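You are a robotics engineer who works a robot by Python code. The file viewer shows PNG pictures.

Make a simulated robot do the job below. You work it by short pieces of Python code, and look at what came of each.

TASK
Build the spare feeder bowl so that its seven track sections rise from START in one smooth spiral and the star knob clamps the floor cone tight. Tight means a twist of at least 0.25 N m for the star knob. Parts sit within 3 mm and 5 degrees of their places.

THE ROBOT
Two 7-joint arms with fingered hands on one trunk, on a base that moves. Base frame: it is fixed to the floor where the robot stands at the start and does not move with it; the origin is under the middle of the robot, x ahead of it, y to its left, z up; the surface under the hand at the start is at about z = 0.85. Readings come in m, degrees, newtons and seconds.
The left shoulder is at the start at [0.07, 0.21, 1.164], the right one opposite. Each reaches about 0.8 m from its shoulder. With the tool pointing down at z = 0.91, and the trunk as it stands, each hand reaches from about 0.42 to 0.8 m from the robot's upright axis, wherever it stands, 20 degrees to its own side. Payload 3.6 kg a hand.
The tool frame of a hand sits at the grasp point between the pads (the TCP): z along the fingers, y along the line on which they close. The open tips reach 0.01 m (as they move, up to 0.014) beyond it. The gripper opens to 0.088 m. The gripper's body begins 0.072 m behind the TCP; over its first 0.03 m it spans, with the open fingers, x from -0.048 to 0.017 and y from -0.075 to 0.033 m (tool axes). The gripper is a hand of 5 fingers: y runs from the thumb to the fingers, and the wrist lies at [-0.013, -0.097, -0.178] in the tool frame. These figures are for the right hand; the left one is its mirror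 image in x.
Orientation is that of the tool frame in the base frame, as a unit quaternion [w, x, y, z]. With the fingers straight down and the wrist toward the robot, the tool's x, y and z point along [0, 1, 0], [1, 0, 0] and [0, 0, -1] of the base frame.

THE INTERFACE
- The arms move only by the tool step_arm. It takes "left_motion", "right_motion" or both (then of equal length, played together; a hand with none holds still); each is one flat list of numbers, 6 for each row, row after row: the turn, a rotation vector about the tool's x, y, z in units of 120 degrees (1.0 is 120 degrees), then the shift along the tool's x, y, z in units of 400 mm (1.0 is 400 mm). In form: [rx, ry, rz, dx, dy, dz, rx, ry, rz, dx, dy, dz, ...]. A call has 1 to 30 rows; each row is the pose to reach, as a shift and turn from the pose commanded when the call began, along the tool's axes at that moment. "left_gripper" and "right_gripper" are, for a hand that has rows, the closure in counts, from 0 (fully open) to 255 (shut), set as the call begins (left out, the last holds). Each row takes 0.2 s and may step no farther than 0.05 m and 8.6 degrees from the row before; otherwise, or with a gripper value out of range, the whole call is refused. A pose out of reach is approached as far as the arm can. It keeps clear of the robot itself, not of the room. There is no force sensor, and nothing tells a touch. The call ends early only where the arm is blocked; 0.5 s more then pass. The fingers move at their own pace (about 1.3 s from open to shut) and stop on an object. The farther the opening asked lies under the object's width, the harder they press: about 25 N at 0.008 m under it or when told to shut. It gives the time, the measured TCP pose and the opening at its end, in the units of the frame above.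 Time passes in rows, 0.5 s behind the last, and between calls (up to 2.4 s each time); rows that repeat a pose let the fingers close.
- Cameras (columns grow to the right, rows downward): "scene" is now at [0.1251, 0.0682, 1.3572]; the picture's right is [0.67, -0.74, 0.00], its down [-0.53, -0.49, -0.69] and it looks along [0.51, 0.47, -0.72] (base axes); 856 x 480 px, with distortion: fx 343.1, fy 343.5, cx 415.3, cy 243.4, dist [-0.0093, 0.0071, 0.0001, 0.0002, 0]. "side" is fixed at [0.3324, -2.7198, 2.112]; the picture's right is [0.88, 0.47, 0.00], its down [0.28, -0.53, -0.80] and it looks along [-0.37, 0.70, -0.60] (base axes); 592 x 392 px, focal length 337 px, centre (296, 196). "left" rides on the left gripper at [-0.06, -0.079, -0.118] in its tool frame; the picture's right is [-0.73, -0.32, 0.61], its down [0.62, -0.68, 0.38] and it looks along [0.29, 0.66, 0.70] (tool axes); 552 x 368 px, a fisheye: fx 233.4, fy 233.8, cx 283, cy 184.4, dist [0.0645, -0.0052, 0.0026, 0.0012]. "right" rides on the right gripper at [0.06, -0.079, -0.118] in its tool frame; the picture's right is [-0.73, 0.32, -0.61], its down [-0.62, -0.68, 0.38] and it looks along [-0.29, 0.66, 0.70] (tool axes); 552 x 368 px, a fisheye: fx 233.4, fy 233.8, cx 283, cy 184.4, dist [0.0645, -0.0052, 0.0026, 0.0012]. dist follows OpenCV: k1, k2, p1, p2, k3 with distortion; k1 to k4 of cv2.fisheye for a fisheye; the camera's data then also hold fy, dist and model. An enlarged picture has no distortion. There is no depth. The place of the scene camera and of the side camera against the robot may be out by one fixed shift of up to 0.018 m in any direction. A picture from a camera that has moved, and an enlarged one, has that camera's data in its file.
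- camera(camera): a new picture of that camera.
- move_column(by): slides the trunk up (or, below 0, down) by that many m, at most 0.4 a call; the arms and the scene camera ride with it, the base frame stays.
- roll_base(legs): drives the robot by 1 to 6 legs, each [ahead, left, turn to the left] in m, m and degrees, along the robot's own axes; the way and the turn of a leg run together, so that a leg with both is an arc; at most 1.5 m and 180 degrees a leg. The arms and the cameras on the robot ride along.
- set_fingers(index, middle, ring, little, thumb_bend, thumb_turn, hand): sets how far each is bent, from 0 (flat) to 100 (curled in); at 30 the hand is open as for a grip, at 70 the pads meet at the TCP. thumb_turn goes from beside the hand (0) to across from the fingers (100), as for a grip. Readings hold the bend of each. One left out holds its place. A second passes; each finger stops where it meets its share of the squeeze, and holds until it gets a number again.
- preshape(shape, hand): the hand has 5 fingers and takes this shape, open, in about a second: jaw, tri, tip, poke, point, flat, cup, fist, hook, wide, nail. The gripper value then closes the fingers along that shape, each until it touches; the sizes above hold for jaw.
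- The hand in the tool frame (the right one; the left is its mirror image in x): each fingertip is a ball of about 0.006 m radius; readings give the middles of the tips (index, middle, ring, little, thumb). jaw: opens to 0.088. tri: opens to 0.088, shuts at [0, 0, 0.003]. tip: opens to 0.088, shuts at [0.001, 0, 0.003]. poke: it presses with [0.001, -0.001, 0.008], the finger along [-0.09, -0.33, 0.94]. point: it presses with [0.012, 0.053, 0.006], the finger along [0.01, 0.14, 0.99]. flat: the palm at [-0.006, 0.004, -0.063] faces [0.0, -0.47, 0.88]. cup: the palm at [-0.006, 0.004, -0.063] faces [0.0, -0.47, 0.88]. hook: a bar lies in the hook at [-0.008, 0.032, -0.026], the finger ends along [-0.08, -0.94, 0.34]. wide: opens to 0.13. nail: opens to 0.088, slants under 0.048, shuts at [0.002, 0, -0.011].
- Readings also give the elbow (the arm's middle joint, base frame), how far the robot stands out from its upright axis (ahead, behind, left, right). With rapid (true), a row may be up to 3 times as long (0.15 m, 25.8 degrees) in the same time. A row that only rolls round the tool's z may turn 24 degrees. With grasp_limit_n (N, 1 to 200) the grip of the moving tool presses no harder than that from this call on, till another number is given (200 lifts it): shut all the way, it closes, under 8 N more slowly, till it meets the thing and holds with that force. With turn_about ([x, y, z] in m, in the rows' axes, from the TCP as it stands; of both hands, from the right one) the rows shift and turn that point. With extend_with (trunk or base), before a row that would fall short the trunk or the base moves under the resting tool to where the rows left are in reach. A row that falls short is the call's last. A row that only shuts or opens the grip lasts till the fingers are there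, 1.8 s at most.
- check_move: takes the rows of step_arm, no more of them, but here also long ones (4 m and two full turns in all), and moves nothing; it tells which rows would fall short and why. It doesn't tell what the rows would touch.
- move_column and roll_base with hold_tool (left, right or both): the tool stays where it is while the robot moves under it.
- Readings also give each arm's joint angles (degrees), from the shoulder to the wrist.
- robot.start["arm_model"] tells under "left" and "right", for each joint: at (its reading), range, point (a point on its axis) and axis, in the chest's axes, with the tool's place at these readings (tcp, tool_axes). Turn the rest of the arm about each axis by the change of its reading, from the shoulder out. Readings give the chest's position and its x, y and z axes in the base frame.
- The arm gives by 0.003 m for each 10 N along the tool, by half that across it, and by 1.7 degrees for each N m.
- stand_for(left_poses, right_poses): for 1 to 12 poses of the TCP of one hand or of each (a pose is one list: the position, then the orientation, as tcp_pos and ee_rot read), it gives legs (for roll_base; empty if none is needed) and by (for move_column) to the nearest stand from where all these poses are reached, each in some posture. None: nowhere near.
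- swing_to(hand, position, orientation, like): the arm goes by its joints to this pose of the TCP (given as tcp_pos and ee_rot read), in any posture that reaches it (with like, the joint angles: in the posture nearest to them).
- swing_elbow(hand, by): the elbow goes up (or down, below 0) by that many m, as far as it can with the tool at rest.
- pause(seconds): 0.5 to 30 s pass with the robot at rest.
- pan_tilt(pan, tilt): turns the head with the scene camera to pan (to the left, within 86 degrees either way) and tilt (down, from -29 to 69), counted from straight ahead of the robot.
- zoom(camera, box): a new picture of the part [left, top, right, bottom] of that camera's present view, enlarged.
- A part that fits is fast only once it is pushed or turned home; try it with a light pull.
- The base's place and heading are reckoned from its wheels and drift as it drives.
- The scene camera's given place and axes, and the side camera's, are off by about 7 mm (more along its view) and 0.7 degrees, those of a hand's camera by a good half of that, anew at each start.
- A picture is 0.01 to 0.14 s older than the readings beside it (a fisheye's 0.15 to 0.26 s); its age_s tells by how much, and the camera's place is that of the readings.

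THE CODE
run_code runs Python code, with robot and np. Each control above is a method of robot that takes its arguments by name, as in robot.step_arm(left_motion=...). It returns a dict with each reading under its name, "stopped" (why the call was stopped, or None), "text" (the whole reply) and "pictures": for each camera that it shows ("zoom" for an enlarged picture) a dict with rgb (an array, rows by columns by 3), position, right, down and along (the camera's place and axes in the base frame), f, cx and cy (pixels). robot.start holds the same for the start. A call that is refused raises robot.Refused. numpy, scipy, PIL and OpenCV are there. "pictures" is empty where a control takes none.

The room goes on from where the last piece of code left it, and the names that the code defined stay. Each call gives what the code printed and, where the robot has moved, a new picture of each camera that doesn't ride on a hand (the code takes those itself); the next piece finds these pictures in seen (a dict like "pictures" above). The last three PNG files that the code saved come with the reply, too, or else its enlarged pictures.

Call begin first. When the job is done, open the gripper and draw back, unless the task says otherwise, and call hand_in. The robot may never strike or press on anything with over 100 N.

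Request:
begin()

```text
The code runs in /workdir/runs/start0.
clock: 0.0
left_tcp_pos: [0.309, 0.4776, 1.1664]
left_ee_rot: [0.001, 0.707, 0.707, 0.0]
left_grip_width: 0.0878
left_shape: jaw
left_bend: [30.0, 30.0, 30.0, 30.0, 30.0, 97.0]
left_fingertips: [[-0.0052, 0.0486, 0.0025], [0.0089, 0.0498, 0.0035], [0.024, 0.0503, 0.0003], [0.036, 0.0477, -0.0159], [-0.0003, -0.05, 0.0007]]
left_joint angles: [58.4, 129.8, -40.9, 117.5, 119.4, -63.4, -1.1]
left_elbow: [-0.072, 0.4588, 1.278]
right_tcp_pos: [0.5086, 0.0088, 1.1536]
right_ee_rot: [-0.001, 0.707, 0.707, -0.001]
right_grip_width: 0.0878
right_shape: jaw
right_bend: [30.0, 30.0, 30.0, 30.0, 30.0, 97.0]
right_fingertips: [[0.0046, 0.049, 0.0017], [-0.0088, 0.0495, 0.0027], [-0.0228, 0.0509, 0.0005], [-0.0352, 0.0482, -0.0164], [-0.0004, -0.0504, 0.0018]]
right_joint angles: [123.8, 19.5, -98.8, 99.8, 85.3, -80.8, 81.0]
right_elbow: [0.3211, -0.2842, 1.3264]
trunk travel left (down, up): [-0.7, 0.24]
robot x, y, heading: [-0.0029, 0.0001, 0.0]
stands out: [0.572, 0.267, 0.549, 0.343]
chest position: [0.0023, 0.0012, 1.1641]
chest axes: [[1.0, 0.0, -0.0016], [0.0, 1.0, -0.0014], [0.0016, 0.0014, 1.0]]
head pan, tilt: [42.3, 46.1]
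at 0 s; pictures: scene, side
```

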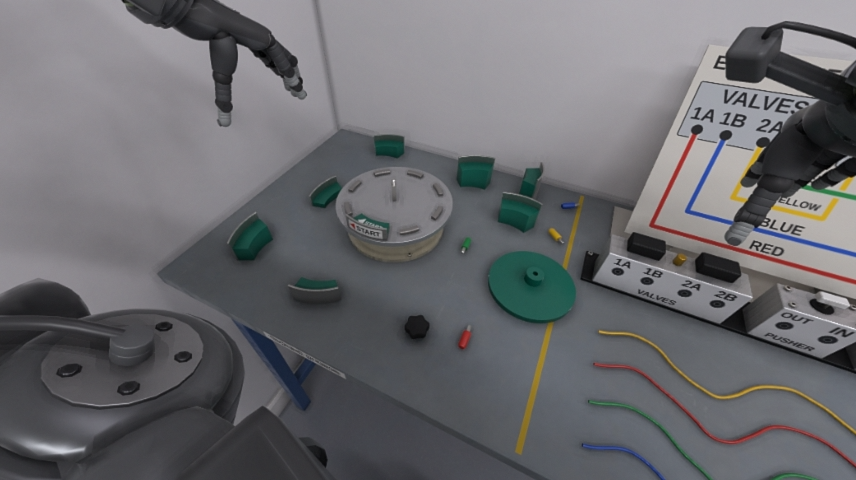

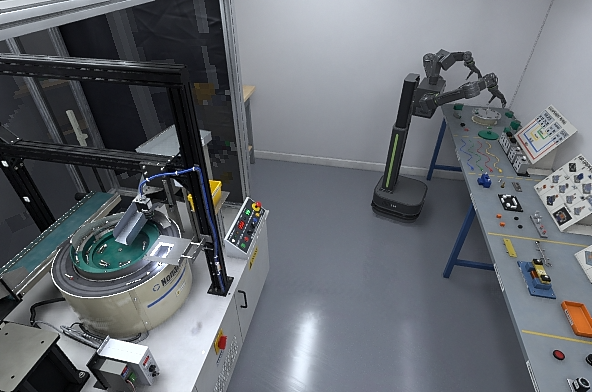

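```python
from PIL import Image
import cv2, json
def save(p,name):
    Image.fromarray(p['rgb']).save(name)
print(robot.start.keys())
print(robot.start['arm_model'])
r=robot.zoom(camera='scene',box=[320,150,470,270]); save(r['pictures']['zoom'],'z1.png')
print({k:v for k,v in r['pictures']['zoom'].items() if k!='rgb'}, r['pictures']['zoom']['rgb'].shape)
r=robot.zoom(camera='scene',box=[210,110,410,330]); save(r['pictures']['zoom'],'z2.png')
r=robot.zoom(camera='scene',box=[390,130,600,360]); save(r['pictures']['zoom'],'z3.png')
print({k:v for k,v in robot.start['pictures']['scene'].items() if k!='rgb'})
```

```text
dict_keys(['stopped', 'text', 'clock', 'left_tcp_pos', 'left_ee_rot', 'left_grip_width', 'left_shape', 'left_bend', 'left_fingertips', 'left_joint angles', 'left_elbow', 'right_tcp_pos', 'right_ee_rot', 'right_grip_width', 'right_shape', 'right_bend', 'right_fingertips', 'right_joint angles', 'right_elbow', 'trunk travel left (down, up)', 'robot x, y, heading', 'stands out', 'chest position', 'chest axes', 'head pan, tilt', 'pictures', 'arm_model'])
{'left': {'at': [58.43, 129.77, -40.91, 117.5, 119.4, -63.39, -1.1], 'range': [[-66.0, 170.0], [-23.0, 147.0], [-147.0, 147.0], [2.0, 144.0], [-164.0, 164.0], [-81.0, 81.0], [-172.0, 172.0]], 'point': [[0.0682, 0.1407, 0.0005], [0.0682, 0.2086, 0.0006], [0.018, 0.2793, 0.0314], [-0.0752, 0.4564, 0.1145], [0.0133, 0.4834, 0.1455], [0.2079, 0.4867, 0.182], [0.2412, 0.4868, 0.1382]], 'axis': [[0.0, -1.0, -0.0014], [0.5222, -0.0012, 0.8529], [0.5456, -0.7681, -0.3352], [0.1534, 0.4847, -0.8611], [-0.9827, -0.0165, -0.1843], [0.015, -0.9998, 0.0099], [-0.6051, -0.0012, 0.7961]], 'slides': [False, False, False, False, False, False, False], 'tcp': [0.3056, 0.4744, 0.0045], 'tool_axes': [[0.0003, 1.0, 0.0017], [1.0, -0.0003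, 0.0041], [0.0041, 0.0017, -1.0]]}, 'right': {'at': [123.78, 19.46, -98.78, 99.83, 85.25, -80.81, 81.01], 'range': [[-66.0, 170.0], [-23.0, 147.0], [-147.0, 147.0], [2.0, 144.0], [-164.0, 164.0], [-81.0, 81.0], [-172.0, 172.0]], 'point': [[0.0682, -0.144, 0.0], [0.0682, -0.212, -0.0001], [0.1402, -0.2427, 0.0483], [0.3188, -0.2873, 0.1627], [0.3634, -0.2014, 0.175], [0.4069, -0.0083, 0.1686], [0.4401, -0.0082, 0.1248]], 'axis': [[0.0, -1.0, -0.0014], [0.5574, 0.0012, -0.8303], [0.7828, -0.3339, 0.525], [-0.5086, 0.1426, 0.8491], [0.2195, 0.9751, -0.0323], [0.7876, -0.1575, 0.5958], [0.6035, 0.0015, -0.7974]], 'slides': [False, False, False, False, False, False, False], 'tcp': [0.5041, 0.0047, -0.009], 'tool_axes': [[0.0, 1.0, 0.0019], [1.0, 0.0, 0.0021], [0.0021, 0.0019, -1.0]]}}
{'position': array([0.1251, 0.0682, 1.3572]), 'right': array([ 0.6726, -0.74  ,  0.    ]), 'down': array([-0.5343, -0.4856, -0.6919]), 'along': array([ 0.512 ,  0.4654, -0.722 ]), 'f': 1369.3, 'cx': 509.1, 'cy': 372.8, 'age_s': 0.095} (479, 856, 3)
{'position': array([0.1251, 0.0682, 1.3572]), 'right': array([ 0.6726, -0.74  ,  0.    ]), 'down': array([-0.5343, -0.4856, -0.6919]), 'along': array([ 0.512 ,  0.4654, -0.722 ]), 'f': 343.1, 'cx': 415.3, 'cy': 243.4, 'fy': 343.5, 'dist': array([-0.0093,  0.0071,  0.0001,  0.0002,  0.    ]), 'model': 'radial', 'age_s': 0.095}
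at 0 s; pictures: z1.png, z2.png, z3.png
```

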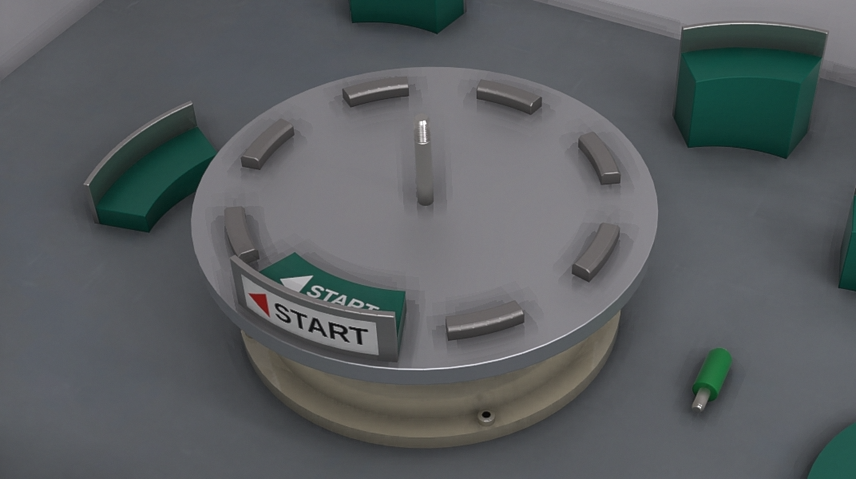

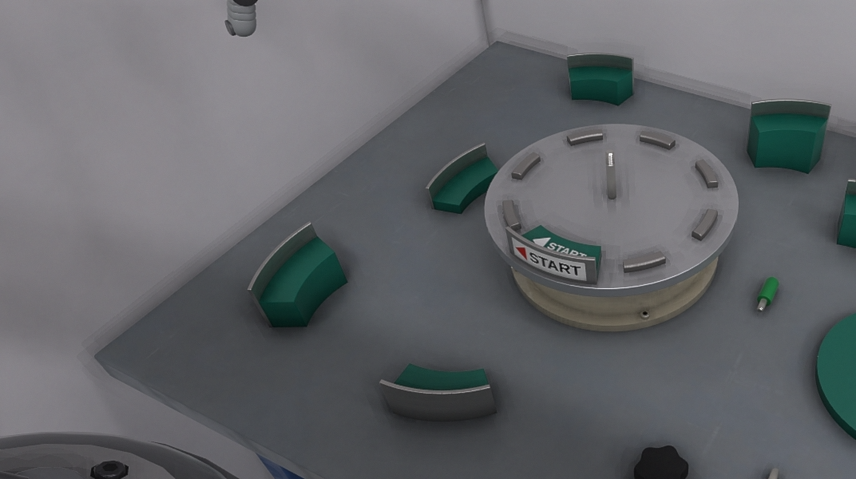

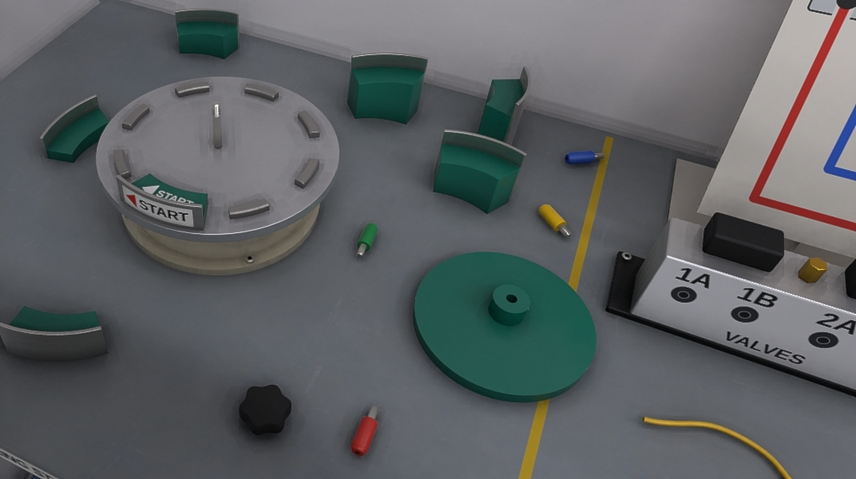

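```python
r=robot.zoom(camera='scene',box=[250,315,360,390]); save(r['pictures']['zoom'],'z1.png')
r=robot.zoom(camera='scene',box=[445,145,585,240]); save(r['pictures']['zoom'],'z2.png')
r=robot.zoom(camera='side',box=[400,40,560,170]); save(r['pictures']['zoom'],'z3.png')
```

```text
at 0 s; pictures: z1.png, z2.png, z3.png
```

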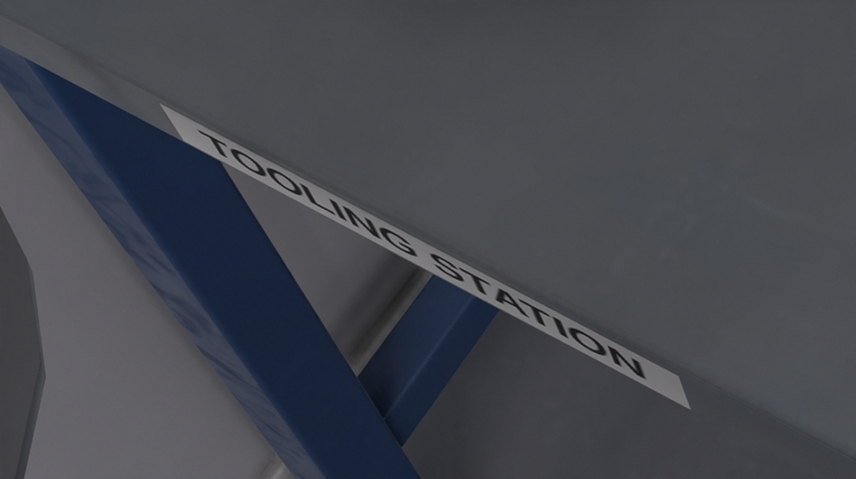

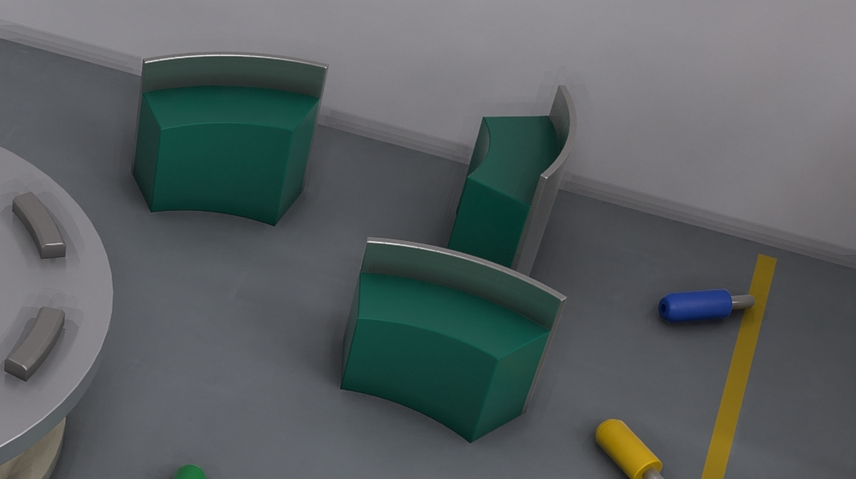

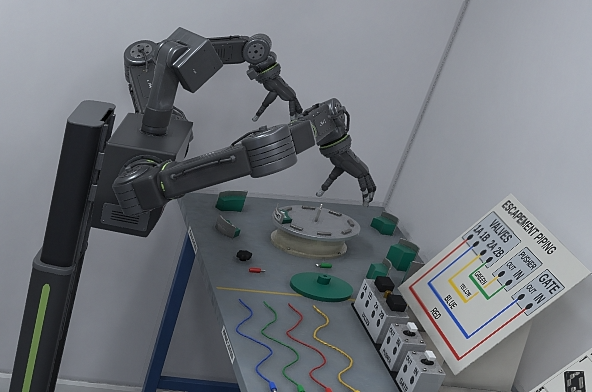

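```python
from scipy.spatial.transform import Rotation as Rot
from scipy.optimize import least_squares
np.set_printoptions(precision=4,suppress=True,linewidth=150)
def camR(p): return np.stack([p['right'],p['down'],p['along']],1)  # cam->base
def Kof(p): return np.array([[p['f'],0,p['cx']],[0,p.get('fy',p['f']),p['cy']],[0,0,1.]])
def ray(p,uv):
    uv=np.array(uv,float).reshape(-1,1,2)
    if 'dist' in p and p.get('model','')!='radial' and len(p['dist'])==4:
        n=cv2.fisheye.undistortPoints(uv,Kof(p),np.array(p['dist'],float)).reshape(-1,2)
    elif 'dist' in p:
        n=cv2.undistortPoints(uv,Kof(p),np.array(p['dist'],float)).reshape(-1,2)
    else:
        n=(uv.reshape(-1,2)-[p['cx'],p['cy']])/p['f']
    d=np.c_[n,np.ones(len(n))]@camR(p).T
    return d/np.linalg.norm(d,axis=1,keepdims=True)
def onz(p,uv,z):
    d=ray(p,uv); t=(z-p['position'][2])/d[:,2]
    return np.squeeze(p['position']+d*t[:,None])
def proj(p,X):
    X=np.array(X,float).reshape(-1,3)
    c=(X-p['position'])@camR(p)
    if 'dist' in p and p.get('model','')!='radial' and len(p['dist'])==4:
        r=np.hypot(c[:,0],c[:,1]); th=np.arctan2(r,c[:,2]); k=p['dist']
        td=th*(1+k[0]*th**2+k[1]*th**4+k[2]*th**6+k[3]*th**8)
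        n=c[:,:2]*(td/np.maximum(r,1e-12))[:,None]
    else:
        n=c[:,:2]/c[:,2:]
        if 'dist' in p:
            k=p['dist']; r2=(n**2).sum(1); x,y=n[:,0],n[:,1]
            s=1+k[0]*r2+k[1]*r2**2+k[4]*r2**3
            n=np.c_[x*s+2*k[2]*x*y+k[3]*(r2+2*x*x), y*s+k[2]*(r2+2*y*y)+2*k[3]*x*y]
    return n*[p['f'],p.get('fy',p['f'])]+[p['cx'],p['cy']]
S0=robot.start['pictures']['scene']
for n,uv in dict(A=(252,248),B=(327,198),C=(390,152),D=(475,182),E=(530,190),F=(517,222),G=(316,296),knob=(417,330),cone=(532,290),green=(466,245),red=(465,337),yel=(556,235),blue=(569,206),cornerNL=(160,273),cornerFL=(342,128),tape0=(520,453),tape1=(581,197)).items():
    print(n,onz(S0,uv,0.85))
for z in (0.85,0.89,0.9,0.91): print(onz(S0,[(394,201),(336,205),(453,205)],z))
```

```text
A [0.2528 0.6313 0.85  ]
B [0.4545 0.6476 0.85  ]
C [0.6954 0.6806 0.85  ]
D [0.7395 0.4272 0.85  ]
E [0.8023 0.3104 0.85  ]
F [0.6816 0.2746 0.85  ]
G [0.2692 0.439  0.85  ]
knob [0.3404 0.2601 0.85  ]
cone [0.5406 0.1599 0.85  ]
green [0.551  0.3156 0.85  ]
red [0.3834 0.1939 0.85  ]
yel [0.7015 0.193  0.85  ]
blue [0.8092 0.2144 0.85  ]
cornerNL [0.1015 0.7014 0.85  ]
cornerFL [0.6931 0.8843 0.85  ]
tape0 [0.2982 0.0425 0.85  ]
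tape1 [0.8594 0.208  0.85  ]
[[0.5523 0.5234 0.85  ]
 [0.4526 0.6118 0.85  ]
 [0.6331 0.4131 0.85  ]]
[[0.5186 0.4875 0.89  ]
 [0.4268 0.569  0.89  ]
 [0.593  0.3859 0.89  ]]
[[0.5102 0.4785 0.9   ]
 [0.4203 0.5582 0.9   ]
 [0.583  0.3791 0.9   ]]
[[0.5018 0.4695 0.91  ]
 [0.4138 0.5475 0.91  ]
 [0.573  0.3723 0.91  ]]
at 0 s; pictures: none, as the robot has not moved
```

```python
def zoomat(cam,u,v,w,name=None):
    W,H={'scene':(856,480),'side':(592,392),'left':(552,368),'right':(552,368)}[cam]
    h=w*H/W
    l=min(max(u-w/2,0),W-w); t=min(max(v-h/2,0),H-h)
    r=robot.zoom(camera=cam,box=[int(round(l)),int(round(t)),int(round(l+w)),int(round(t+h))])
    p=r['pictures']['zoom']
    if name: save(p,name)
    return p
Z0={}
for n,uv in dict(A=(250,238),B=(327,192),C=(390,146),D=(475,172),EF=(522,197),G=(316,290),base=(394,212),knob=(417,327),cone=(532,285)).items():
    Z0[n]=zoomat('scene',*uv,143 if n!='base' else 180)
    print(n,{k:v for k,v in Z0[n].items() if k!='rgb'})
save(Z0['A'],'z1.png');save(Z0['B'],'z2.png');save(Z0['C'],'z3.png')
```

```text
A {'position': array([0.1251, 0.0682, 1.3572]), 'right': array([ 0.6726, -0.74  ,  0.    ]), 'down': array([-0.5343, -0.4856, -0.6919]), 'along': array([ 0.512 ,  0.4654, -0.722 ]), 'f': 2028.7, 'cx': 1407.9, 'cy': 271.4, 'age_s': 0.095}
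B {'position': array([0.1251, 0.0682, 1.3572]), 'right': array([ 0.6726, -0.74  ,  0.    ]), 'down': array([-0.5343, -0.4856, -0.6919]), 'along': array([ 0.512 ,  0.4654, -0.722 ]), 'f': 2050.3, 'cx': 956.8, 'cy': 547.0, 'age_s': 0.095}
C {'position': array([0.1251, 0.0682, 1.3572]), 'right': array([ 0.6726, -0.74  ,  0.    ]), 'down': array([-0.5343, -0.4856, -0.6919]), 'along': array([ 0.512 ,  0.4654, -0.722 ]), 'f': 2036.8, 'cx': 578.6, 'cy': 817.9, 'age_s': 0.095}
D {'position': array([0.1251, 0.0682, 1.3572]), 'right': array([ 0.6726, -0.74  ,  0.    ]), 'down': array([-0.5343, -0.4856, -0.6919]), 'along': array([ 0.512 ,  0.4654, -0.722 ]), 'f': 2052.5, 'cx': 70.1, 'cy': 666.8, 'age_s': 0.095}
EF {'position': array([0.1251, 0.0682, 1.3572]), 'right': array([ 0.6726, -0.74  ,  0.    ]), 'down': array([-0.5343, -0.4856, -0.6919]), 'along': array([ 0.512 ,  0.4654, -0.722 ]), 'f': 2034.4, 'cx': -205.8, 'cy': 515.0, 'age_s': 0.095}
G {'position': array([0.1251, 0.0682, 1.3572]), 'right': array([ 0.6726, -0.74  ,  0.    ]), 'down': array([-0.5343, -0.4856, -0.6919]), 'along': array([ 0.512 ,  0.4654, -0.722 ]), 'f': 2033.3, 'cx': 1017.5, 'cy': -36.9, 'age_s': 0.095}
base {'position': array([0.1251, 0.0682, 1.3572]), 'right': array([ 0.6726, -0.74  ,  0.    ]), 'down': array([-0.5343, -0.4856, -0.6919]), 'along': array([ 0.512 ,  0.4654, -0.722 ]), 'f': 1629.8, 'cx': 529.5, 'cy': 388.6, 'age_s': 0.095}
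knob {'position': array([0.1251, 0.0682, 1.3572]), 'right': array([ 0.6726, -0.74  ,  0.    ]), 'down': array([-0.5343, -0.4856, -0.6919]), 'along': array([ 0.512 ,  0.4654, -0.722 ]), 'f': 2054.6, 'cx': 417.8, 'cy': -261.1, 'age_s': 0.095}
cone {'position': array([0.1251, 0.0682, 1.3572]), 'right': array([ 0.6726, -0.74  ,  0.    ]), 'down': array([-0.5343, -0.4856, -0.6919]), 'along': array([ 0.512 ,  0.4654, -0.722 ]), 'f': 2034.4, 'cx': -265.4, 'cy': -7.3, 'age_s': 0.095}
at 0 s; pictures: z1.png, z2.png, z3.png
```

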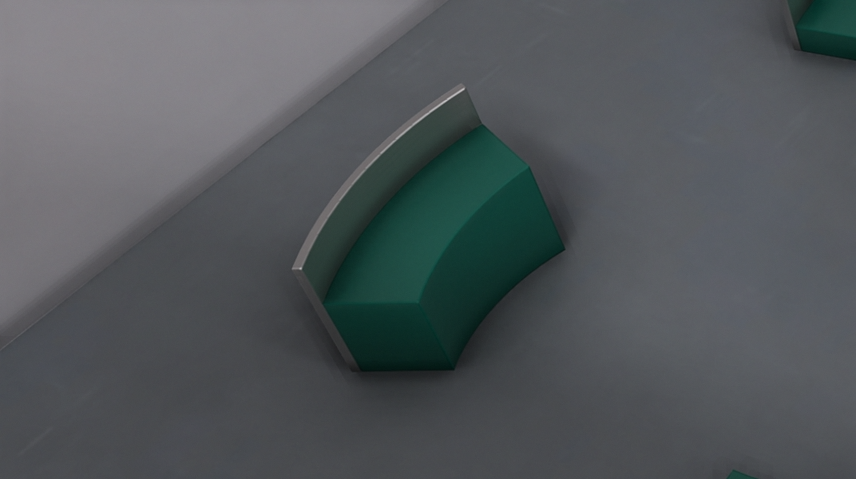

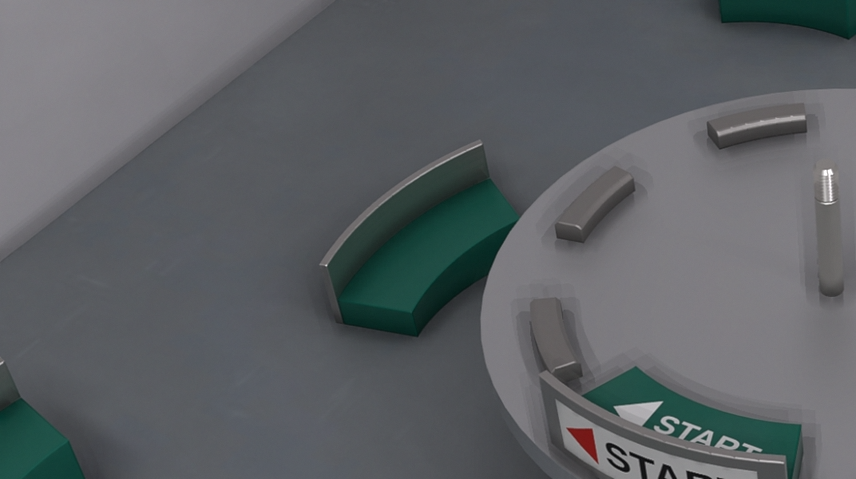

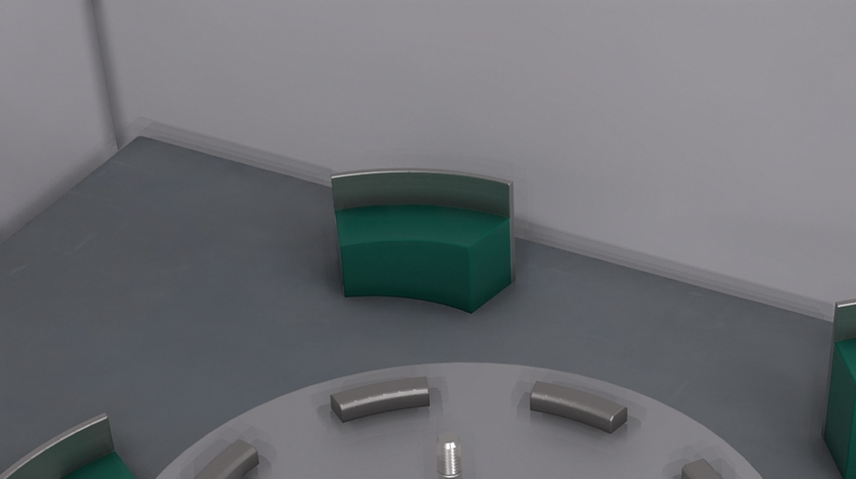

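```python
save(Z0['D'],'z1.png');save(Z0['EF'],'z2.png');save(Z0['G'],'z3.png')
```

```text
at 0 s; pictures: z1.png, z2.png, z3.png
```

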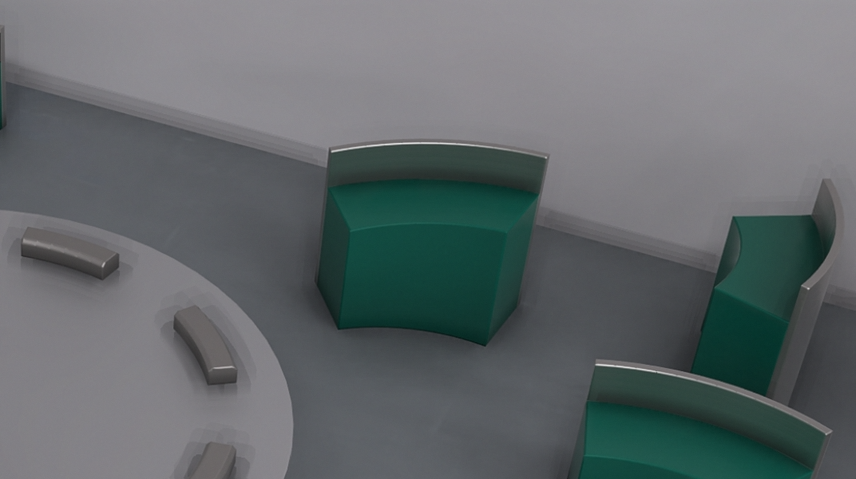

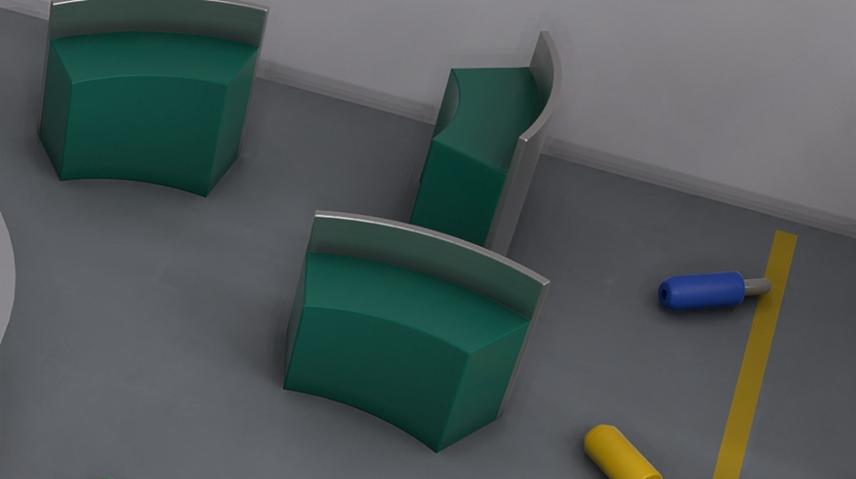

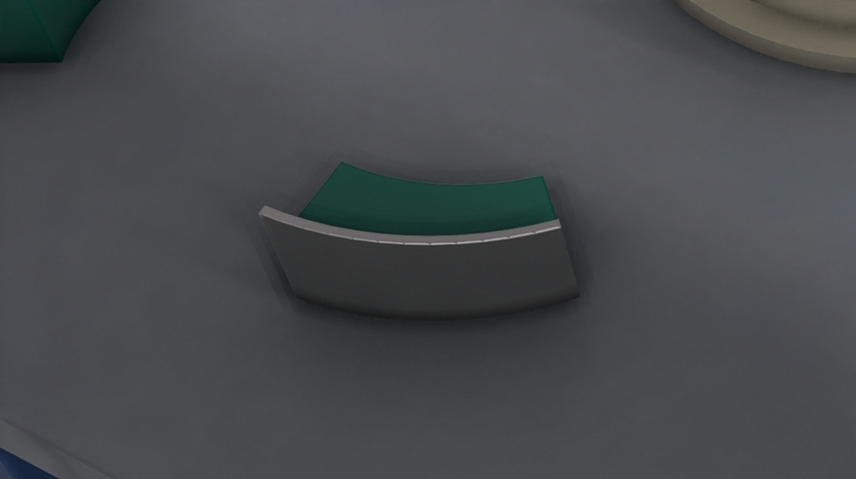

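```python
save(Z0['base'],'z1.png');save(Z0['knob'],'z2.png');save(Z0['cone'],'z3.png')
```

```text
at 0 s; pictures: z1.png, z2.png, z3.png
```

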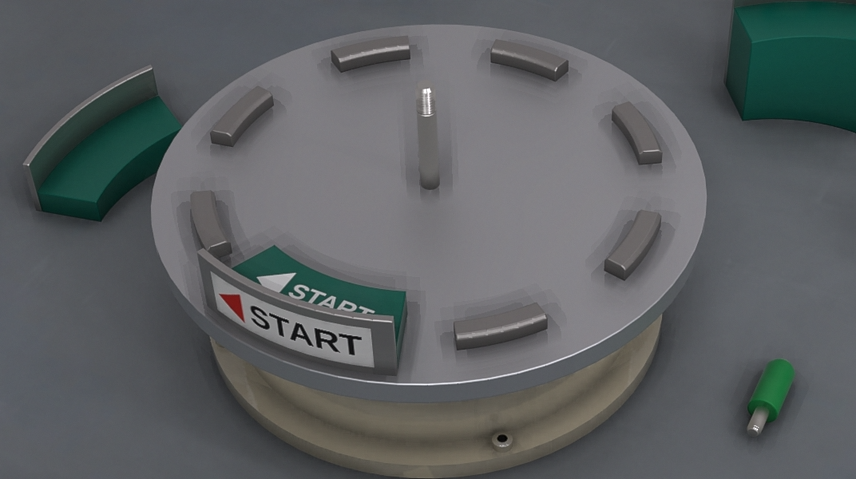

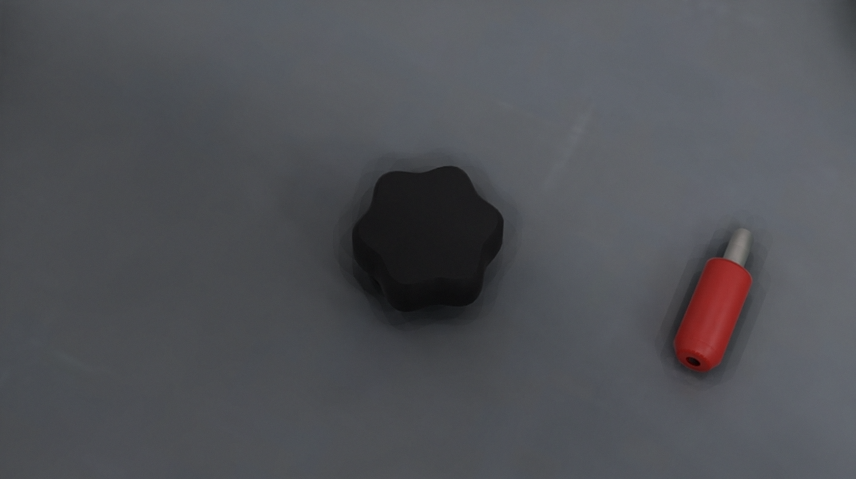

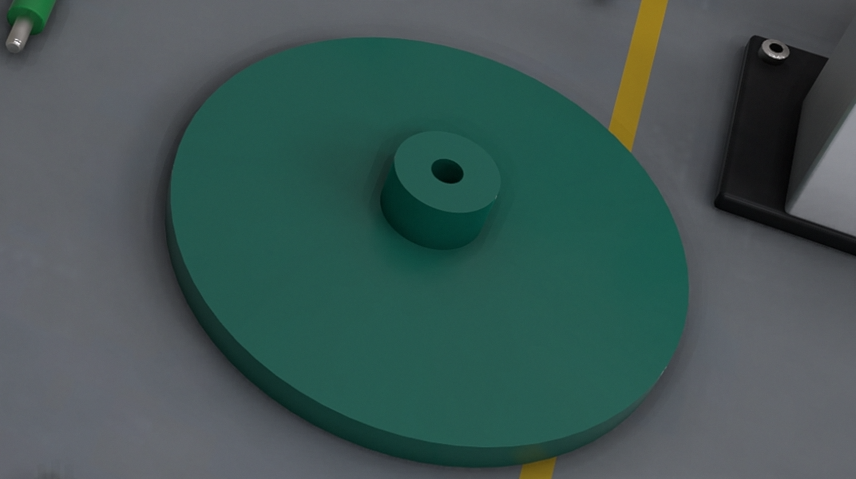

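```python
obs0={
'A':('A',{'Lib':(454,369),'Lit':(419,302),'Lot':(324,304),'Lob':(359,371),'Lww':(292,268),'Low':(301,269),'Hib':(565,249),'Hit':(529,167),'Hot':(482,124),'How':(465,87),'Hww':(461,83)}),
'B':('B',{'Lib':(417,336),'Lit':(412,312),'Lot':(337,301),'Lob':(343,323),'Lww':(319,265),'Low':(327,266),'Hot':(490,178),'How':(482,143)}),
'C':('C',{'Lib':(345,296),'Lit':(341,247),'Lot':(335,211),'Low':(332,178),'Hib':(472,313),'Hit':(469,247),'Hot':(509,219),'Hob':(511,283),'How':(510,183)}),
'D':('D',{'Lib':(339,329),'Lit':(350,231),'Lot':(329,188),'Lob':(318,284),'Low':(331,151),'Hib':(486,346),'Hit':(505,233),'Hot':(539,194),'Hob':(517,305),'How':(546,157)}),
'E':('EF',{'Lit':(452,69),'Lot':(529,67),'Low':(540,32),'Lww':(548,31),'Hit':(433,139),'Hot':(507,174),'How':(520,138),'Hww':(527,141)}),
'F':('EF',{'Lib':(284,388),'Lit':(303,308),'Lot':(308,252),'Low':(315,215),'Hib':(437,452),'Hit':(468,353),'Hot':(530,320),'Hob':(497,417),'How':(544,284),'Hww':(550,281)}),
'G':('G',{'Hit':(342,162),'Hww':(259,213),'How':(264,206),'Hwb':(296,296),'Lit':(543,176),'Lww':(560,227),'Low':(558,219),'Lwb':(579,296)})}
def corner(g,s,key,z0):
    ri,ro,rw,al,dh,wh=g; cx,cy,ph,h=s
    a=ph+(al if key[0]=='L' else -al); r={'i':ri,'o':ro,'w':rw}[key[1]]
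    ht=h+(0 if key[0]=='L' else dh)
    z={'b':0,'t':ht,'w':ht+wh}[key[2]]
    return np.array([cx+r*np.cos(a),cy+r*np.sin(a),z0+z])
names=list(obs0)
init={'A':(0.25,0.63,150),'B':(0.45,0.65,130),'C':(0.7,0.68,60),'D':(0.74,0.43,30),'E':(0.8,0.31,-60),'F':(0.68,0.27,10),'G':(0.27,0.44,-135)}
x0=[0.07,0.1,0.103,0.38,0.006,0.016]
for n in names:
    x,y,a=init[n]; a=np.radians(a); x0+= [x-0.085*np.cos(a),y-0.085*np.sin(a),a,0.03]
def res(x):
    o=[]
    for i,n in enumerate(names):
        p=Z0[obs0[n][0]]
        for k,uv in obs0[n][1].items():
            o+=list(proj(p,corner(x[:6],x[6+4*i:10+4*i],k,0.85))[0]-uv)
    return o
f=least_squares(res,x0); print(np.sqrt(np.mean(f.fun**2))); print(f.x[:6],np.degrees(f.x[3]))
for i,n in enumerate(names):
    s=f.x[6+4*i:10+4*i]; print(n,s[:2]+0.088*np.array([np.cos(s[2]),np.sin(s[2])]),np.degrees(s[2]),s[3])
fit0=f.x.copy()
```

```text
0.7126446404019428
[0.0785 0.1093 0.1122 0.387  0.0072 0.0166] 22.171358614254505
A [0.2612 0.624 ] 111.78385502696544 0.03258512770322045
B [0.457  0.6401] 96.38882090791866 0.011474777169839637
C [0.6851 0.6773] 29.590462588274736 0.025859727974329165
D [0.7278 0.4253] 31.459342505255808 0.046686291397950726
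E [0.7707 0.3056] -68.23242386378259 0.05698450564266569
F [0.673  0.2784] 8.086881827552377 0.0391236971665965
G [0.2781 0.4415] -137.52204290077643 0.017604251822598487
at 0 s; pictures: none, as the robot has not moved
```

```python
p=Z0['base']
# START corners and rib middles, plate rim
st={'Hit':(274,245),'Lit':(406,292),'Hww':(199,251),'Lww':(395,322),'Lwb':(397,374)}
ribtop=[(208,217),(241,111),(371,47),(530,53),(637,127),(633,238),(501,319)]
rim=[(151,210),(707,195),(435,24),(430,385)]
g=fit0[:6]
def resb(x):
    cx,cy,z,ph,h,rr,R=x; o=[]
    for k,uv in st.items(): o+=list(proj(p,corner(g,(cx,cy,ph,h),k,z))[0]-uv)
    for k,uv in enumerate(ribtop):
        a=ph-np.radians(45)*(k+1); o+=list(proj(p,[cx+rr*np.cos(a),cy+rr*np.sin(a),z+0.006])[0]-uv)
    for uv in rim:
        X=onz(p,uv,z); o.append((np.hypot(X[0]-cx,X[1]-cy)-R)*2400)
    o+=list(proj(p,[cx,cy,z])[0]-(430,183))
    return o
f=least_squares(resb,[0.51,0.478,0.9,np.radians(-160),0.005,0.094,0.12]); print(f.x,np.degrees(f.x[3]),np.sqrt(np.mean(f.fun**2)))
print(f.fun)
AM=robot.start['arm_model']
def fk(hand,q,full=False):
    m=AM[hand]; R=np.eye(3); t=np.zeros(3); pts=[]; axs=[]
    for i in range(7):
        a=np.array(m['axis'][i]); a=a/np.linalg.norm(a); pt=np.array(m['point'][i])
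        pts.append(R@pt+t); axs.append(R@a)
        th=np.radians(q[i]-m['at'][i]); K=np.array([[0,-a[2],a[1]],[a[2],0,-a[0]],[-a[1],a[0],0]])
        Ri=np.eye(3)+np.sin(th)*K+(1-np.cos(th))*K@K
        t=R@(pt-Ri@pt)+t; R=R@Ri
    T=R@np.array(m['tcp'])+t; A=R@np.array(m['tool_axes']).T
    return (T,A,np.array(pts),np.array(axs)) if full else (T,A)
print(fk('left',robot.start['left_joint angles']))
for h in ('left','right'):
    r=robot.camera(camera=h); save(r['pictures'][h],h+'.png'); print({k:v for k,v in r['pictures'][h].items() if k!='rgb'})
```

```text
[ 0.4984  0.4646  0.9173 -2.858   0.0064  0.0947  0.1183] -163.75346074778633 2.4802378439858193
[ 1.6951 -5.3241  1.326   5.5803 -0.6885 -5.3663 -1.0197  5.1582  0.6248 -3.1875 -0.4075  1.998  -0.8375  1.1869 -0.1476  2.1667 -2.1003  1.7706
  1.0015  0.0923  2.2361 -1.762  -1.3574 -0.7083 -2.6265 -2.0851  1.8309  2.8807  0.0795 -0.2603]
(array([0.3055, 0.4745, 0.0045]), array([[-0.0001,  1.    ,  0.0035],
       [ 1.    ,  0.0001,  0.0021],
       [ 0.0021,  0.0035, -1.    ]]))
{'position': array([0.2307, 0.418 , 1.2851]), 'right': array([-0.324 , -0.7262, -0.6064]), 'down': array([-0.6797,  0.6245, -0.3848]), 'along': array([ 0.6581,  0.2875, -0.6959]), 'f': 233.4, 'cx': 283.0, 'cy': 184.4, 'fy': 233.8, 'dist': array([ 0.0645, -0.0052,  0.0026,  0.0012]), 'model': 'fisheye', 'age_s': 0.191}
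{'position': array([0.428 , 0.0687, 1.2706]), 'right': array([ 0.3229, -0.7255,  0.6078]), 'down': array([-0.6819, -0.6237, -0.3822]), 'along': array([ 0.6563, -0.291 , -0.6961]), 'f': 233.4, 'cx': 283.0, 'cy': 184.4, 'fy': 233.8, 'dist': array([ 0.0645, -0.0052,  0.0026,  0.0012]), 'model': 'fisheye', 'age_s': 0.189}
at 0 s; pictures: left.png, right.png
```

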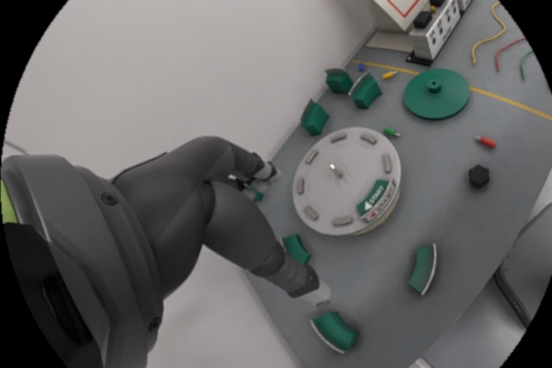

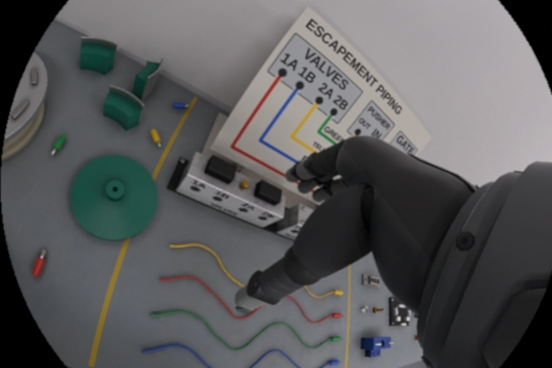

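```python
for h in ('left','right'):
    T,A,P,X=fk(h,np.zeros(7),True); print(h,T,A,P,X,sep='\n')
import scipy; print(scipy.__version__)
import time
```

```text
left
[ 0.0398  0.1972 -0.7978]
[[ 0.0001  0.7996 -0.6005]
 [ 1.      0.0008  0.0012]
 [ 0.0015 -0.6005 -0.7996]]
[[ 0.0682  0.1407  0.0005]
 [ 0.0682  0.2086  0.0006]
 [ 0.0683  0.2087 -0.0914]
 [ 0.0978  0.209  -0.3061]
 [ 0.0688  0.2092 -0.3993]
 [ 0.0691  0.2095 -0.5973]
 [ 0.0692  0.2096 -0.6523]]
[[ 0.     -1.     -0.0014]
 [ 1.     -0.      0.0016]
 [-0.0017 -0.0015  1.    ]
 [-0.     -1.     -0.0015]
 [-0.0016 -0.0014  1.    ]
 [-0.0001 -1.     -0.0015]
 [-0.0017 -0.0015  1.    ]]
right
[ 0.0399 -0.1982 -0.7984]
[[-0.      0.7996 -0.6005]
 [ 1.      0.0009  0.0012]
 [ 0.0015 -0.6005 -0.7996]]
[[ 0.0682 -0.144   0.    ]
 [ 0.0682 -0.212  -0.0001]
 [ 0.0684 -0.2118 -0.0921]
 [ 0.0979 -0.2115 -0.3068]
 [ 0.069  -0.2114 -0.4   ]
 [ 0.0693 -0.2111 -0.5981]
 [ 0.0694 -0.2111 -0.653 ]]
[[ 0.     -1.     -0.0014]
 [-1.      0.     -0.0016]
 [ 0.0016  0.0014 -1.    ]
 [-0.0001 -1.     -0.0014]
 [ 0.0016  0.0014 -1.    ]
 [-0.0001 -1.     -0.0015]
 [ 0.0016  0.0015 -1.    ]]
1.16.1
at 0 s; pictures: none, as the robot has not moved
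```

```python
Z0m={h:fk(h,np.zeros(7),True) for h in ('left','right')}
def wrap(a): return (a+180)%360-180
def ik_all(hand,pos,A,nsw=72):
    """pos in chest frame, A tool axes (cols). returns q (n,7), elbow (n,3), margin"""
    T0,A0,P0,X0=Z0m[hand]; S=P0[1]; E0=P0[3]; W0=P0[5]
    wl=A0.T@(W0-T0); W=pos+A@wl; d=W-S; L=np.linalg.norm(d)
    u=(E0-S); v=(W0-E0)
    q4s=np.radians(np.linspace(16,144,257))
    vv=Rot.from_rotvec(np.outer(q4s,[0,-1,0])).apply(v); Ls=np.linalg.norm(u+vv,axis=1)
    if L>Ls[0] or L<Ls[-1]: return np.zeros((0,7)),np.zeros((0,3)),np.zeros(0)
    q4=np.interp(-L,-Ls,q4s); R4=Rot.from_rotvec([0,-q4,0]); w=u+R4.apply(v)
    a=w/np.linalg.norm(w); b=d/L; ax=np.cross(a,b); R0=Rot.from_rotvec(ax/np.linalg.norm(ax)*np.arctan2(np.linalg.norm(ax),a@b))
    R123=Rot.from_rotvec(np.outer(np.linspace(0,2*np.pi,nsw,endpoint=False),b))*R0
    el=S+R123.apply(u)
    sg=1 if hand=='left' else -1
    e=R123.as_euler('YXZ',degrees=True)
    e2=np.c_[e[:,0]+180,180-e[:,1],e[:,2]+180]
    R567=(R123*R4).inv()*Rot.from_matrix(A@A0.T)
    g=R567.as_euler('ZYZ',degrees=True); g2=np.c_[g[:,0]+180,-g[:,1],g[:,2]+180]
    Q=[];EL=[]
    for ee in (e,e2):
        for gg in (g,g2):
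            Q.append(wrap(np.c_[-ee[:,0],sg*ee[:,1],sg*ee[:,2],np.full(nsw,np.degrees(q4)),sg*gg[:,0],-gg[:,1],sg*gg[:,2]])); EL.append(el)
    Q=np.vstack(Q);EL=np.vstack(EL); rg=np.array(AM[hand]['range'])
    m=np.minimum(Q-rg[:,0],rg[:,1]-Q).min(1); ok=m>0
    return Q[ok],EL[ok],m[ok]
def Adown(psi):
    c,s=np.cos(np.radians(psi)),np.sin(np.radians(psi))
    return np.array([[-s,c,0],[c,s,0],[0,0,-1.]])
import warnings; warnings.filterwarnings('ignore')
Q,EL,m=ik_all('right',np.array([0.5041,0.0047,-0.009]),Adown(0))
print(len(Q)); i=np.argmin(np.abs(Q-AM['right']['at']).sum(1)); print(Q[i],fk('right',Q[i]))
# table frame
TH=np.radians(16.7); U=np.array([np.cos(TH),np.sin(TH)]); V=np.array([-np.sin(TH),np.cos(TH)])
sec={'A':(0.429,0.523,95),'B':(0.621,0.482,80),'C':(0.851,0.452,13),'D':(0.819,0.198,15),'E':(0.826,0.072,-85),'F':(0.725,0.073,-9),'G':(0.393,0.343,-138-16.7)}
order='BGCAFDE'; bc=np.array([0.612,0.302])
def feas(hand,stand,uv,z,psi,chz):
    su,sv,sh=stand; c,s=np.cos(np.radians(sh)),np.sin(np.radians(sh)); Rz=np.array([[c,-s,0],[s,c,0],[0,0,1]])
    o=np.array([su,sv,chz]); pos=Rz.T@(np.array([uv[0],uv[1],z])-o)
    Q,EL,m=ik_all(hand,pos,Adown(psi-sh),36)
    if len(Q)==0: return -1
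    ELw=EL@Rz.T+o; sg=1 if hand=='left' else -1
    ok=(ELw[:,1]<0.58)&(ELw[:,2]>1.05)&((sg*EL[:,1]>0.15)|(EL[:,0]>0.25))
    wr=np.array(uv)-0.097*np.array([np.cos(np.radians(psi)),np.sin(np.radians(psi))])
    if wr[0]>0.84 or wr[1]>0.58: return -2
    return m[ok].max() if ok.any() else -1
def table(stand,verbose=False):
    tot=[]
    for k,n in enumerate(order):
        u,v,ph=sec[n]; pd=135-45*k; d=bc+0.095*np.array([np.cos(np.radians(pd)),np.sin(np.radians(pd))]); row={}
        for hand in ('left','right'):
            for fl in (0,180):
                row[(hand[0],fl)]=round(max(min(feas(hand,stand,(u,v),0.88,ph+fl,cz),feas(hand,stand,d,0.94,pd+fl,cz)) for cz in (1.17,1.25,1.33)))
        tot.append(max(row.values()))
        if verbose: print(n,row)
    return tot
t=time.time()
for st_ in [(0.1,0.1,0),(0.15,0.1,0),(0.15,0.2,0),(0.15,0.1,15),(0.2,0.1,15),(0.2,0.2,0),(0.15,0.3,0)]:
    print(st_); table(st_,True)
print(time.time()-t)
```

```text
26
[124.9227  19.3554 -99.7983  99.6849  86.3338 -80.1041  80.8135] (array([ 0.5036,  0.0039, -0.0071]), array([[ 0.0008,  1.    ,  0.0001],
       [ 1.    , -0.0008,  0.0002],
       [ 0.0002,  0.0001, -1.    ]]))
(0.1, 0.1, 0)
B {('l', 0): 1, ('l', 180): 5, ('r', 0): -1, ('r', 180): -1}
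G {('l', 0): 5, ('l', 180): 13, ('r', 0): -1, ('r', 180): -1}
C {('l', 0): -1, ('l', 180): -1, ('r', 0): -1, ('r', 180): -1}
A {('l', 0): 11, ('l', 180): -2, ('r', 0): -1, ('r', 180): -1}
F {('l', 0): 30, ('l', 180): -1, ('r', 0): -1, ('r', 180): -1}
D {('l', 0): 30, ('l', 180): -1, ('r', 0): -1, ('r', 180): -1}
E {('l', 0): -1, ('l', 180): -1, ('r', 0): -1, ('r', 180): -1}
(0.15, 0.1, 0)
B {('l', 0): 2, ('l', 180): 14, ('r', 0): -1, ('r', 180): -1}
G {('l', 0): 4, ('l', 180): 9, ('r', 0): -1, ('r', 180): -1}
C {('l', 0): 11, ('l', 180): -1, ('r', 0): -1, ('r', 180): -1}
A {('l', 0): 7, ('l', 180): -2, ('r', 0): -1, ('r', 180): -1}
F {('l', 0): 31, ('l', 180): -1, ('r', 0): -1, ('r', 180): -1}
D {('l', 0): 31, ('l', 180): -1, ('r', 0): -1, ('r', 180): -1}
E {('l', 0): -1, ('l', 180): -1, ('r', 0): -1, ('r', 180): -1}
(0.15, 0.2, 0)
B {('l', 0): 4, ('l', 180): 5, ('r', 0): 2, ('r', 180): -1}
G {('l', 0): 3, ('l', 180): 5, ('r', 0): 0, ('r', 180): -1}
C {('l', 0): 8, ('l', 180): -1, ('r', 0): -1, ('r', 180): -1}
A {('l', 0): -1, ('l', 180): -2, ('r', 0): -1, ('r', 180): -1}
F {('l', 0): 18, ('l', 180): -1, ('r', 0): 8, ('r', 180): -1}
D {('l', 0): 22, ('l', 180): -1, ('r', 0): 1, ('r', 180): -1}
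E {('l', 0): -1, ('l', 180): -1, ('r', 0): -1, ('r', 180): -1}
(0.15, 0.1, 15)
B {('l', 0): 3, ('l', 180): 5, ('r', 0): -1, ('r', 180): -1}
G {('l', 0): 5, ('l', 180): 14, ('r', 0): -1, ('r', 180): -1}
C {('l', 0): -1, ('l', 180): -1, ('r', 0): -1, ('r', 180): -1}
A {('l', 0): 5, ('l', 180): -2, ('r', 0): -1, ('r', 180): -1}
F {('l', 0): 17, ('l', 180): -1, ('r', 0): 7, ('r', 180): -1}
D {('l', 0): 13, ('l', 180): -1, ('r', 0): -1, ('r', 180): -1}
E {('l', 0): -1, ('l', 180): -1, ('r', 0): -1, ('r', 180): 16}
(0.2, 0.1, 15)
B {('l', 0): 3, ('l', 180): 14, ('r', 0): 5, ('r', 180): -1}
G {('l', 0): 4, ('l', 180): 10, ('r', 0): -1, ('r', 180): -1}
C {('l', 0): 12, ('l', 180): -1, ('r', 0): -1, ('r', 180): -1}
A {('l', 0): 5, ('l', 180): -2, ('r', 0): -1, ('r', 180): -1}
F {('l', 0): 20, ('l', 180): -1, ('r', 0): 7, ('r', 180): 2}
D {('l', 0): 22, ('l', 180): -1, ('r', 0): 2, ('r', 180): -1}
E {('l', 0): -1, ('l', 180): -1, ('r', 0): -1, ('r', 180): 18}
(0.2, 0.2, 0)
B {('l', 0): 5, ('l', 180): 5, ('r', 0): 7, ('r', 180): -1}
G {('l', 0): 2, ('l', 180): 2, ('r', 0): 1, ('r', 180): -1}
C {('l', 0): 7, ('l', 180): -1, ('r', 0): -1, ('r', 180): -1}
A {('l', 0): -1, ('l', 180): -2, ('r', 0): -1, ('r', 180): -1}
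F {('l', 0): 18, ('l', 180): -1, ('r', 0): 8, ('r', 180): -1}
D {('l', 0): 23, ('l', 180): -1, ('r', 0): 3, ('r', 180): -1}
E {('l', 0): -1, ('l', 180): -1, ('r', 0): -1, ('r', 180): 8}
(0.15, 0.3, 0)
B {('l', 0): 3, ('l', 180): -1, ('r', 0): 24, ('r', 180): -1}
G {('l', 0): 4, ('l', 180): -1, ('r', 0): 14, ('r', 180): -1}
C {('l', 0): 10, ('l', 180): -1, ('r', 0): -1, ('r', 180): -1}
A {('l', 0): -1, ('l', 180): -2, ('r', 0): 20, ('r', 180): -1}
F {('l', 0): -1, ('l', 180): -1, ('r', 0): 11, ('r', 180): -1}
D {('l', 0): -1, ('l', 180): -1, ('r', 0): 5, ('r', 180): -1}
E {('l', 0): -1, ('l', 180): -1, ('r', 0): -1, ('r', 180): -1}
0.7478818893432617
at 0 s; pictures: none, as the robot has not moved
```

```python
r=robot.pan_tilt(pan=35,tilt=69); S1=r['pictures']['scene']; print(r['text'])
r=robot.zoom(camera='side',box=[350,130,490,230]); save(r['pictures']['zoom'],'z1.png'); ZS=r['pictures']['zoom']
```

```text
Traceback (most recent call last):
  File "code11", line 2, in <module>
    r=robot.pan_tilt(pan=35,tilt=69); S1=r['pictures']['scene']; print(r['text'])
                                         ~~~~~~~~~~~~~^^^^^^^^^
KeyError: 'scene'
at 1 s; pictures: scene, side
```

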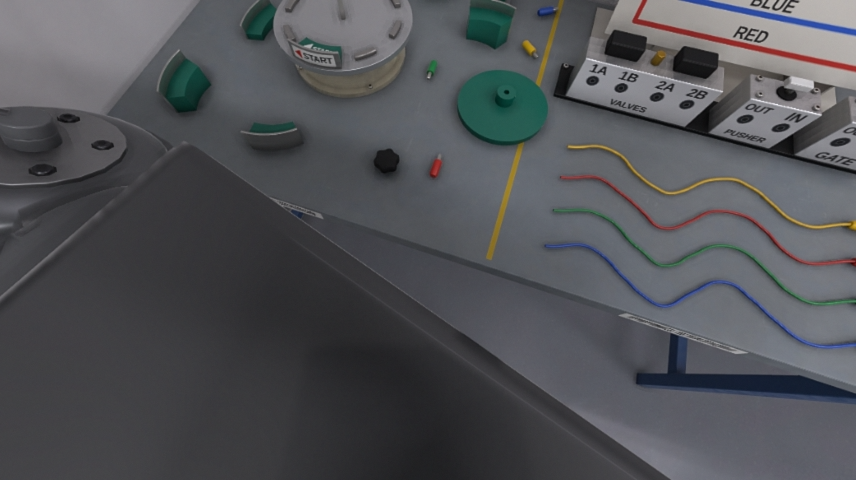

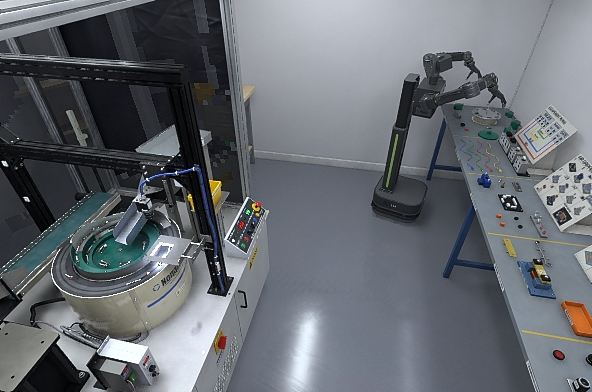

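```python
S1=seen['scene']; SD=seen['side']
r=robot.zoom(camera='side',box=[350,130,490,230]); save(r['pictures']['zoom'],'z1.png'); ZS=r['pictures']['zoom']
def uvz(X): X=np.atleast_2d(X); return np.squeeze(np.c_[X[:,:2]@U,X[:,:2]@V,X[:,2]])
print('leg foot scene',uvz(onz(S0,(303,408),0)))
print('leg foot side',uvz(onz(SD,(428,180),0)))
print('wall foot',uvz(onz(SD,[(260,158),(330,166),(375,171),(425,177)],0)))
print('leg2',uvz(onz(SD,(446,277),0)),uvz(onz(S1,(638,379),0)))
print('front edge',uvz(onz(S1,[(480,265),(650,313),(850,390)],0.85)))
print('back wall/table', uvz(onz(Z0['C'],[(141,137),(600,260),(0,243)],0.85)), uvz(onz(Z0['C'],[(117,148),(147,118)],0.85)))
r=robot.pan_tilt(pan=75,tilt=45); print(r['text'])
```

```text
leg foot scene [0.3579 0.6022 0.    ]
leg foot side [0.3684 0.6189 0.    ]
wall foot [[-1.5918  0.714   0.    ]
 [-0.7316  0.6977  0.    ]
 [-0.2103  0.691   0.    ]
 [ 0.342   0.6745  0.    ]]
leg2 [ 0.3572 -0.7649  0.    ] [ 0.3537 -0.7575  0.    ]
front edge [[ 0.284  -0.0347  0.85  ]
 [ 0.2905 -0.2745  0.85  ]
 [ 0.2707 -0.5201  0.85  ]]
back wall/table [[0.9138 0.646  0.85  ]
 [0.9082 0.3861 0.85  ]
 [0.7994 0.6484 0.85  ]] [[0.8991 0.6506 0.85  ]
 [0.9318 0.6545 0.85  ]]
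clock: 2.7
left_tcp_pos: [0.3088, 0.4775, 1.1665]
left_ee_rot: [0.0, 0.707, 0.707, -0.001]
left_grip_width: 0.0878
left_shape: jaw
left_bend: [30.0, 30.0, 30.0, 30.0, 30.0, 97.0]
left_fingertips: [[-0.0052, 0.0486, 0.0025], [0.0089, 0.0498, 0.0035], [0.024, 0.0503, 0.0003], [0.036, 0.0477, -0.0159], [-0.0003, -0.05, 0.0007]]
left_joint angles: [58.4, 129.8, -40.9, 117.5, 119.5, -63.5, -1.1]
left_elbow: [-0.072, 0.4588, 1.278]
right_tcp_pos: [0.5084, 0.0086, 1.1539]
right_ee_rot: [-0.001, 0.707, 0.707, -0.001]
right_grip_width: 0.0878
right_shape: jaw
right_bend: [30.0, 30.0, 30.0, 30.0, 30.0, 97.0]
right_fingertips: [[0.0046, 0.049, 0.0017], [-0.0088, 0.0495, 0.0027], [-0.0228, 0.0509, 0.0005], [-0.0352, 0.0482, -0.0164], [-0.0004, -0.0504, 0.0018]]
right_joint angles: [123.8, 19.5, -98.7, 99.8, 85.4, -80.9, 80.9]
right_elbow: [0.3211, -0.2842, 1.3264]
trunk travel left (down, up): [-0.7, 0.24]
robot x, y, heading: [-0.0029, 0.0001, 0.0]
stands out: [0.572, 0.267, 0.549, 0.343]
chest position: [0.0023, 0.0012, 1.1641]
chest axes: [[1.0, 0.0, -0.0016], [0.0, 1.0, -0.0015], [0.0016, 0.0015, 1.0]]
head pan, tilt: [75.1, 45.0]
at 3 s; pictures: scene, side, z1.png
```

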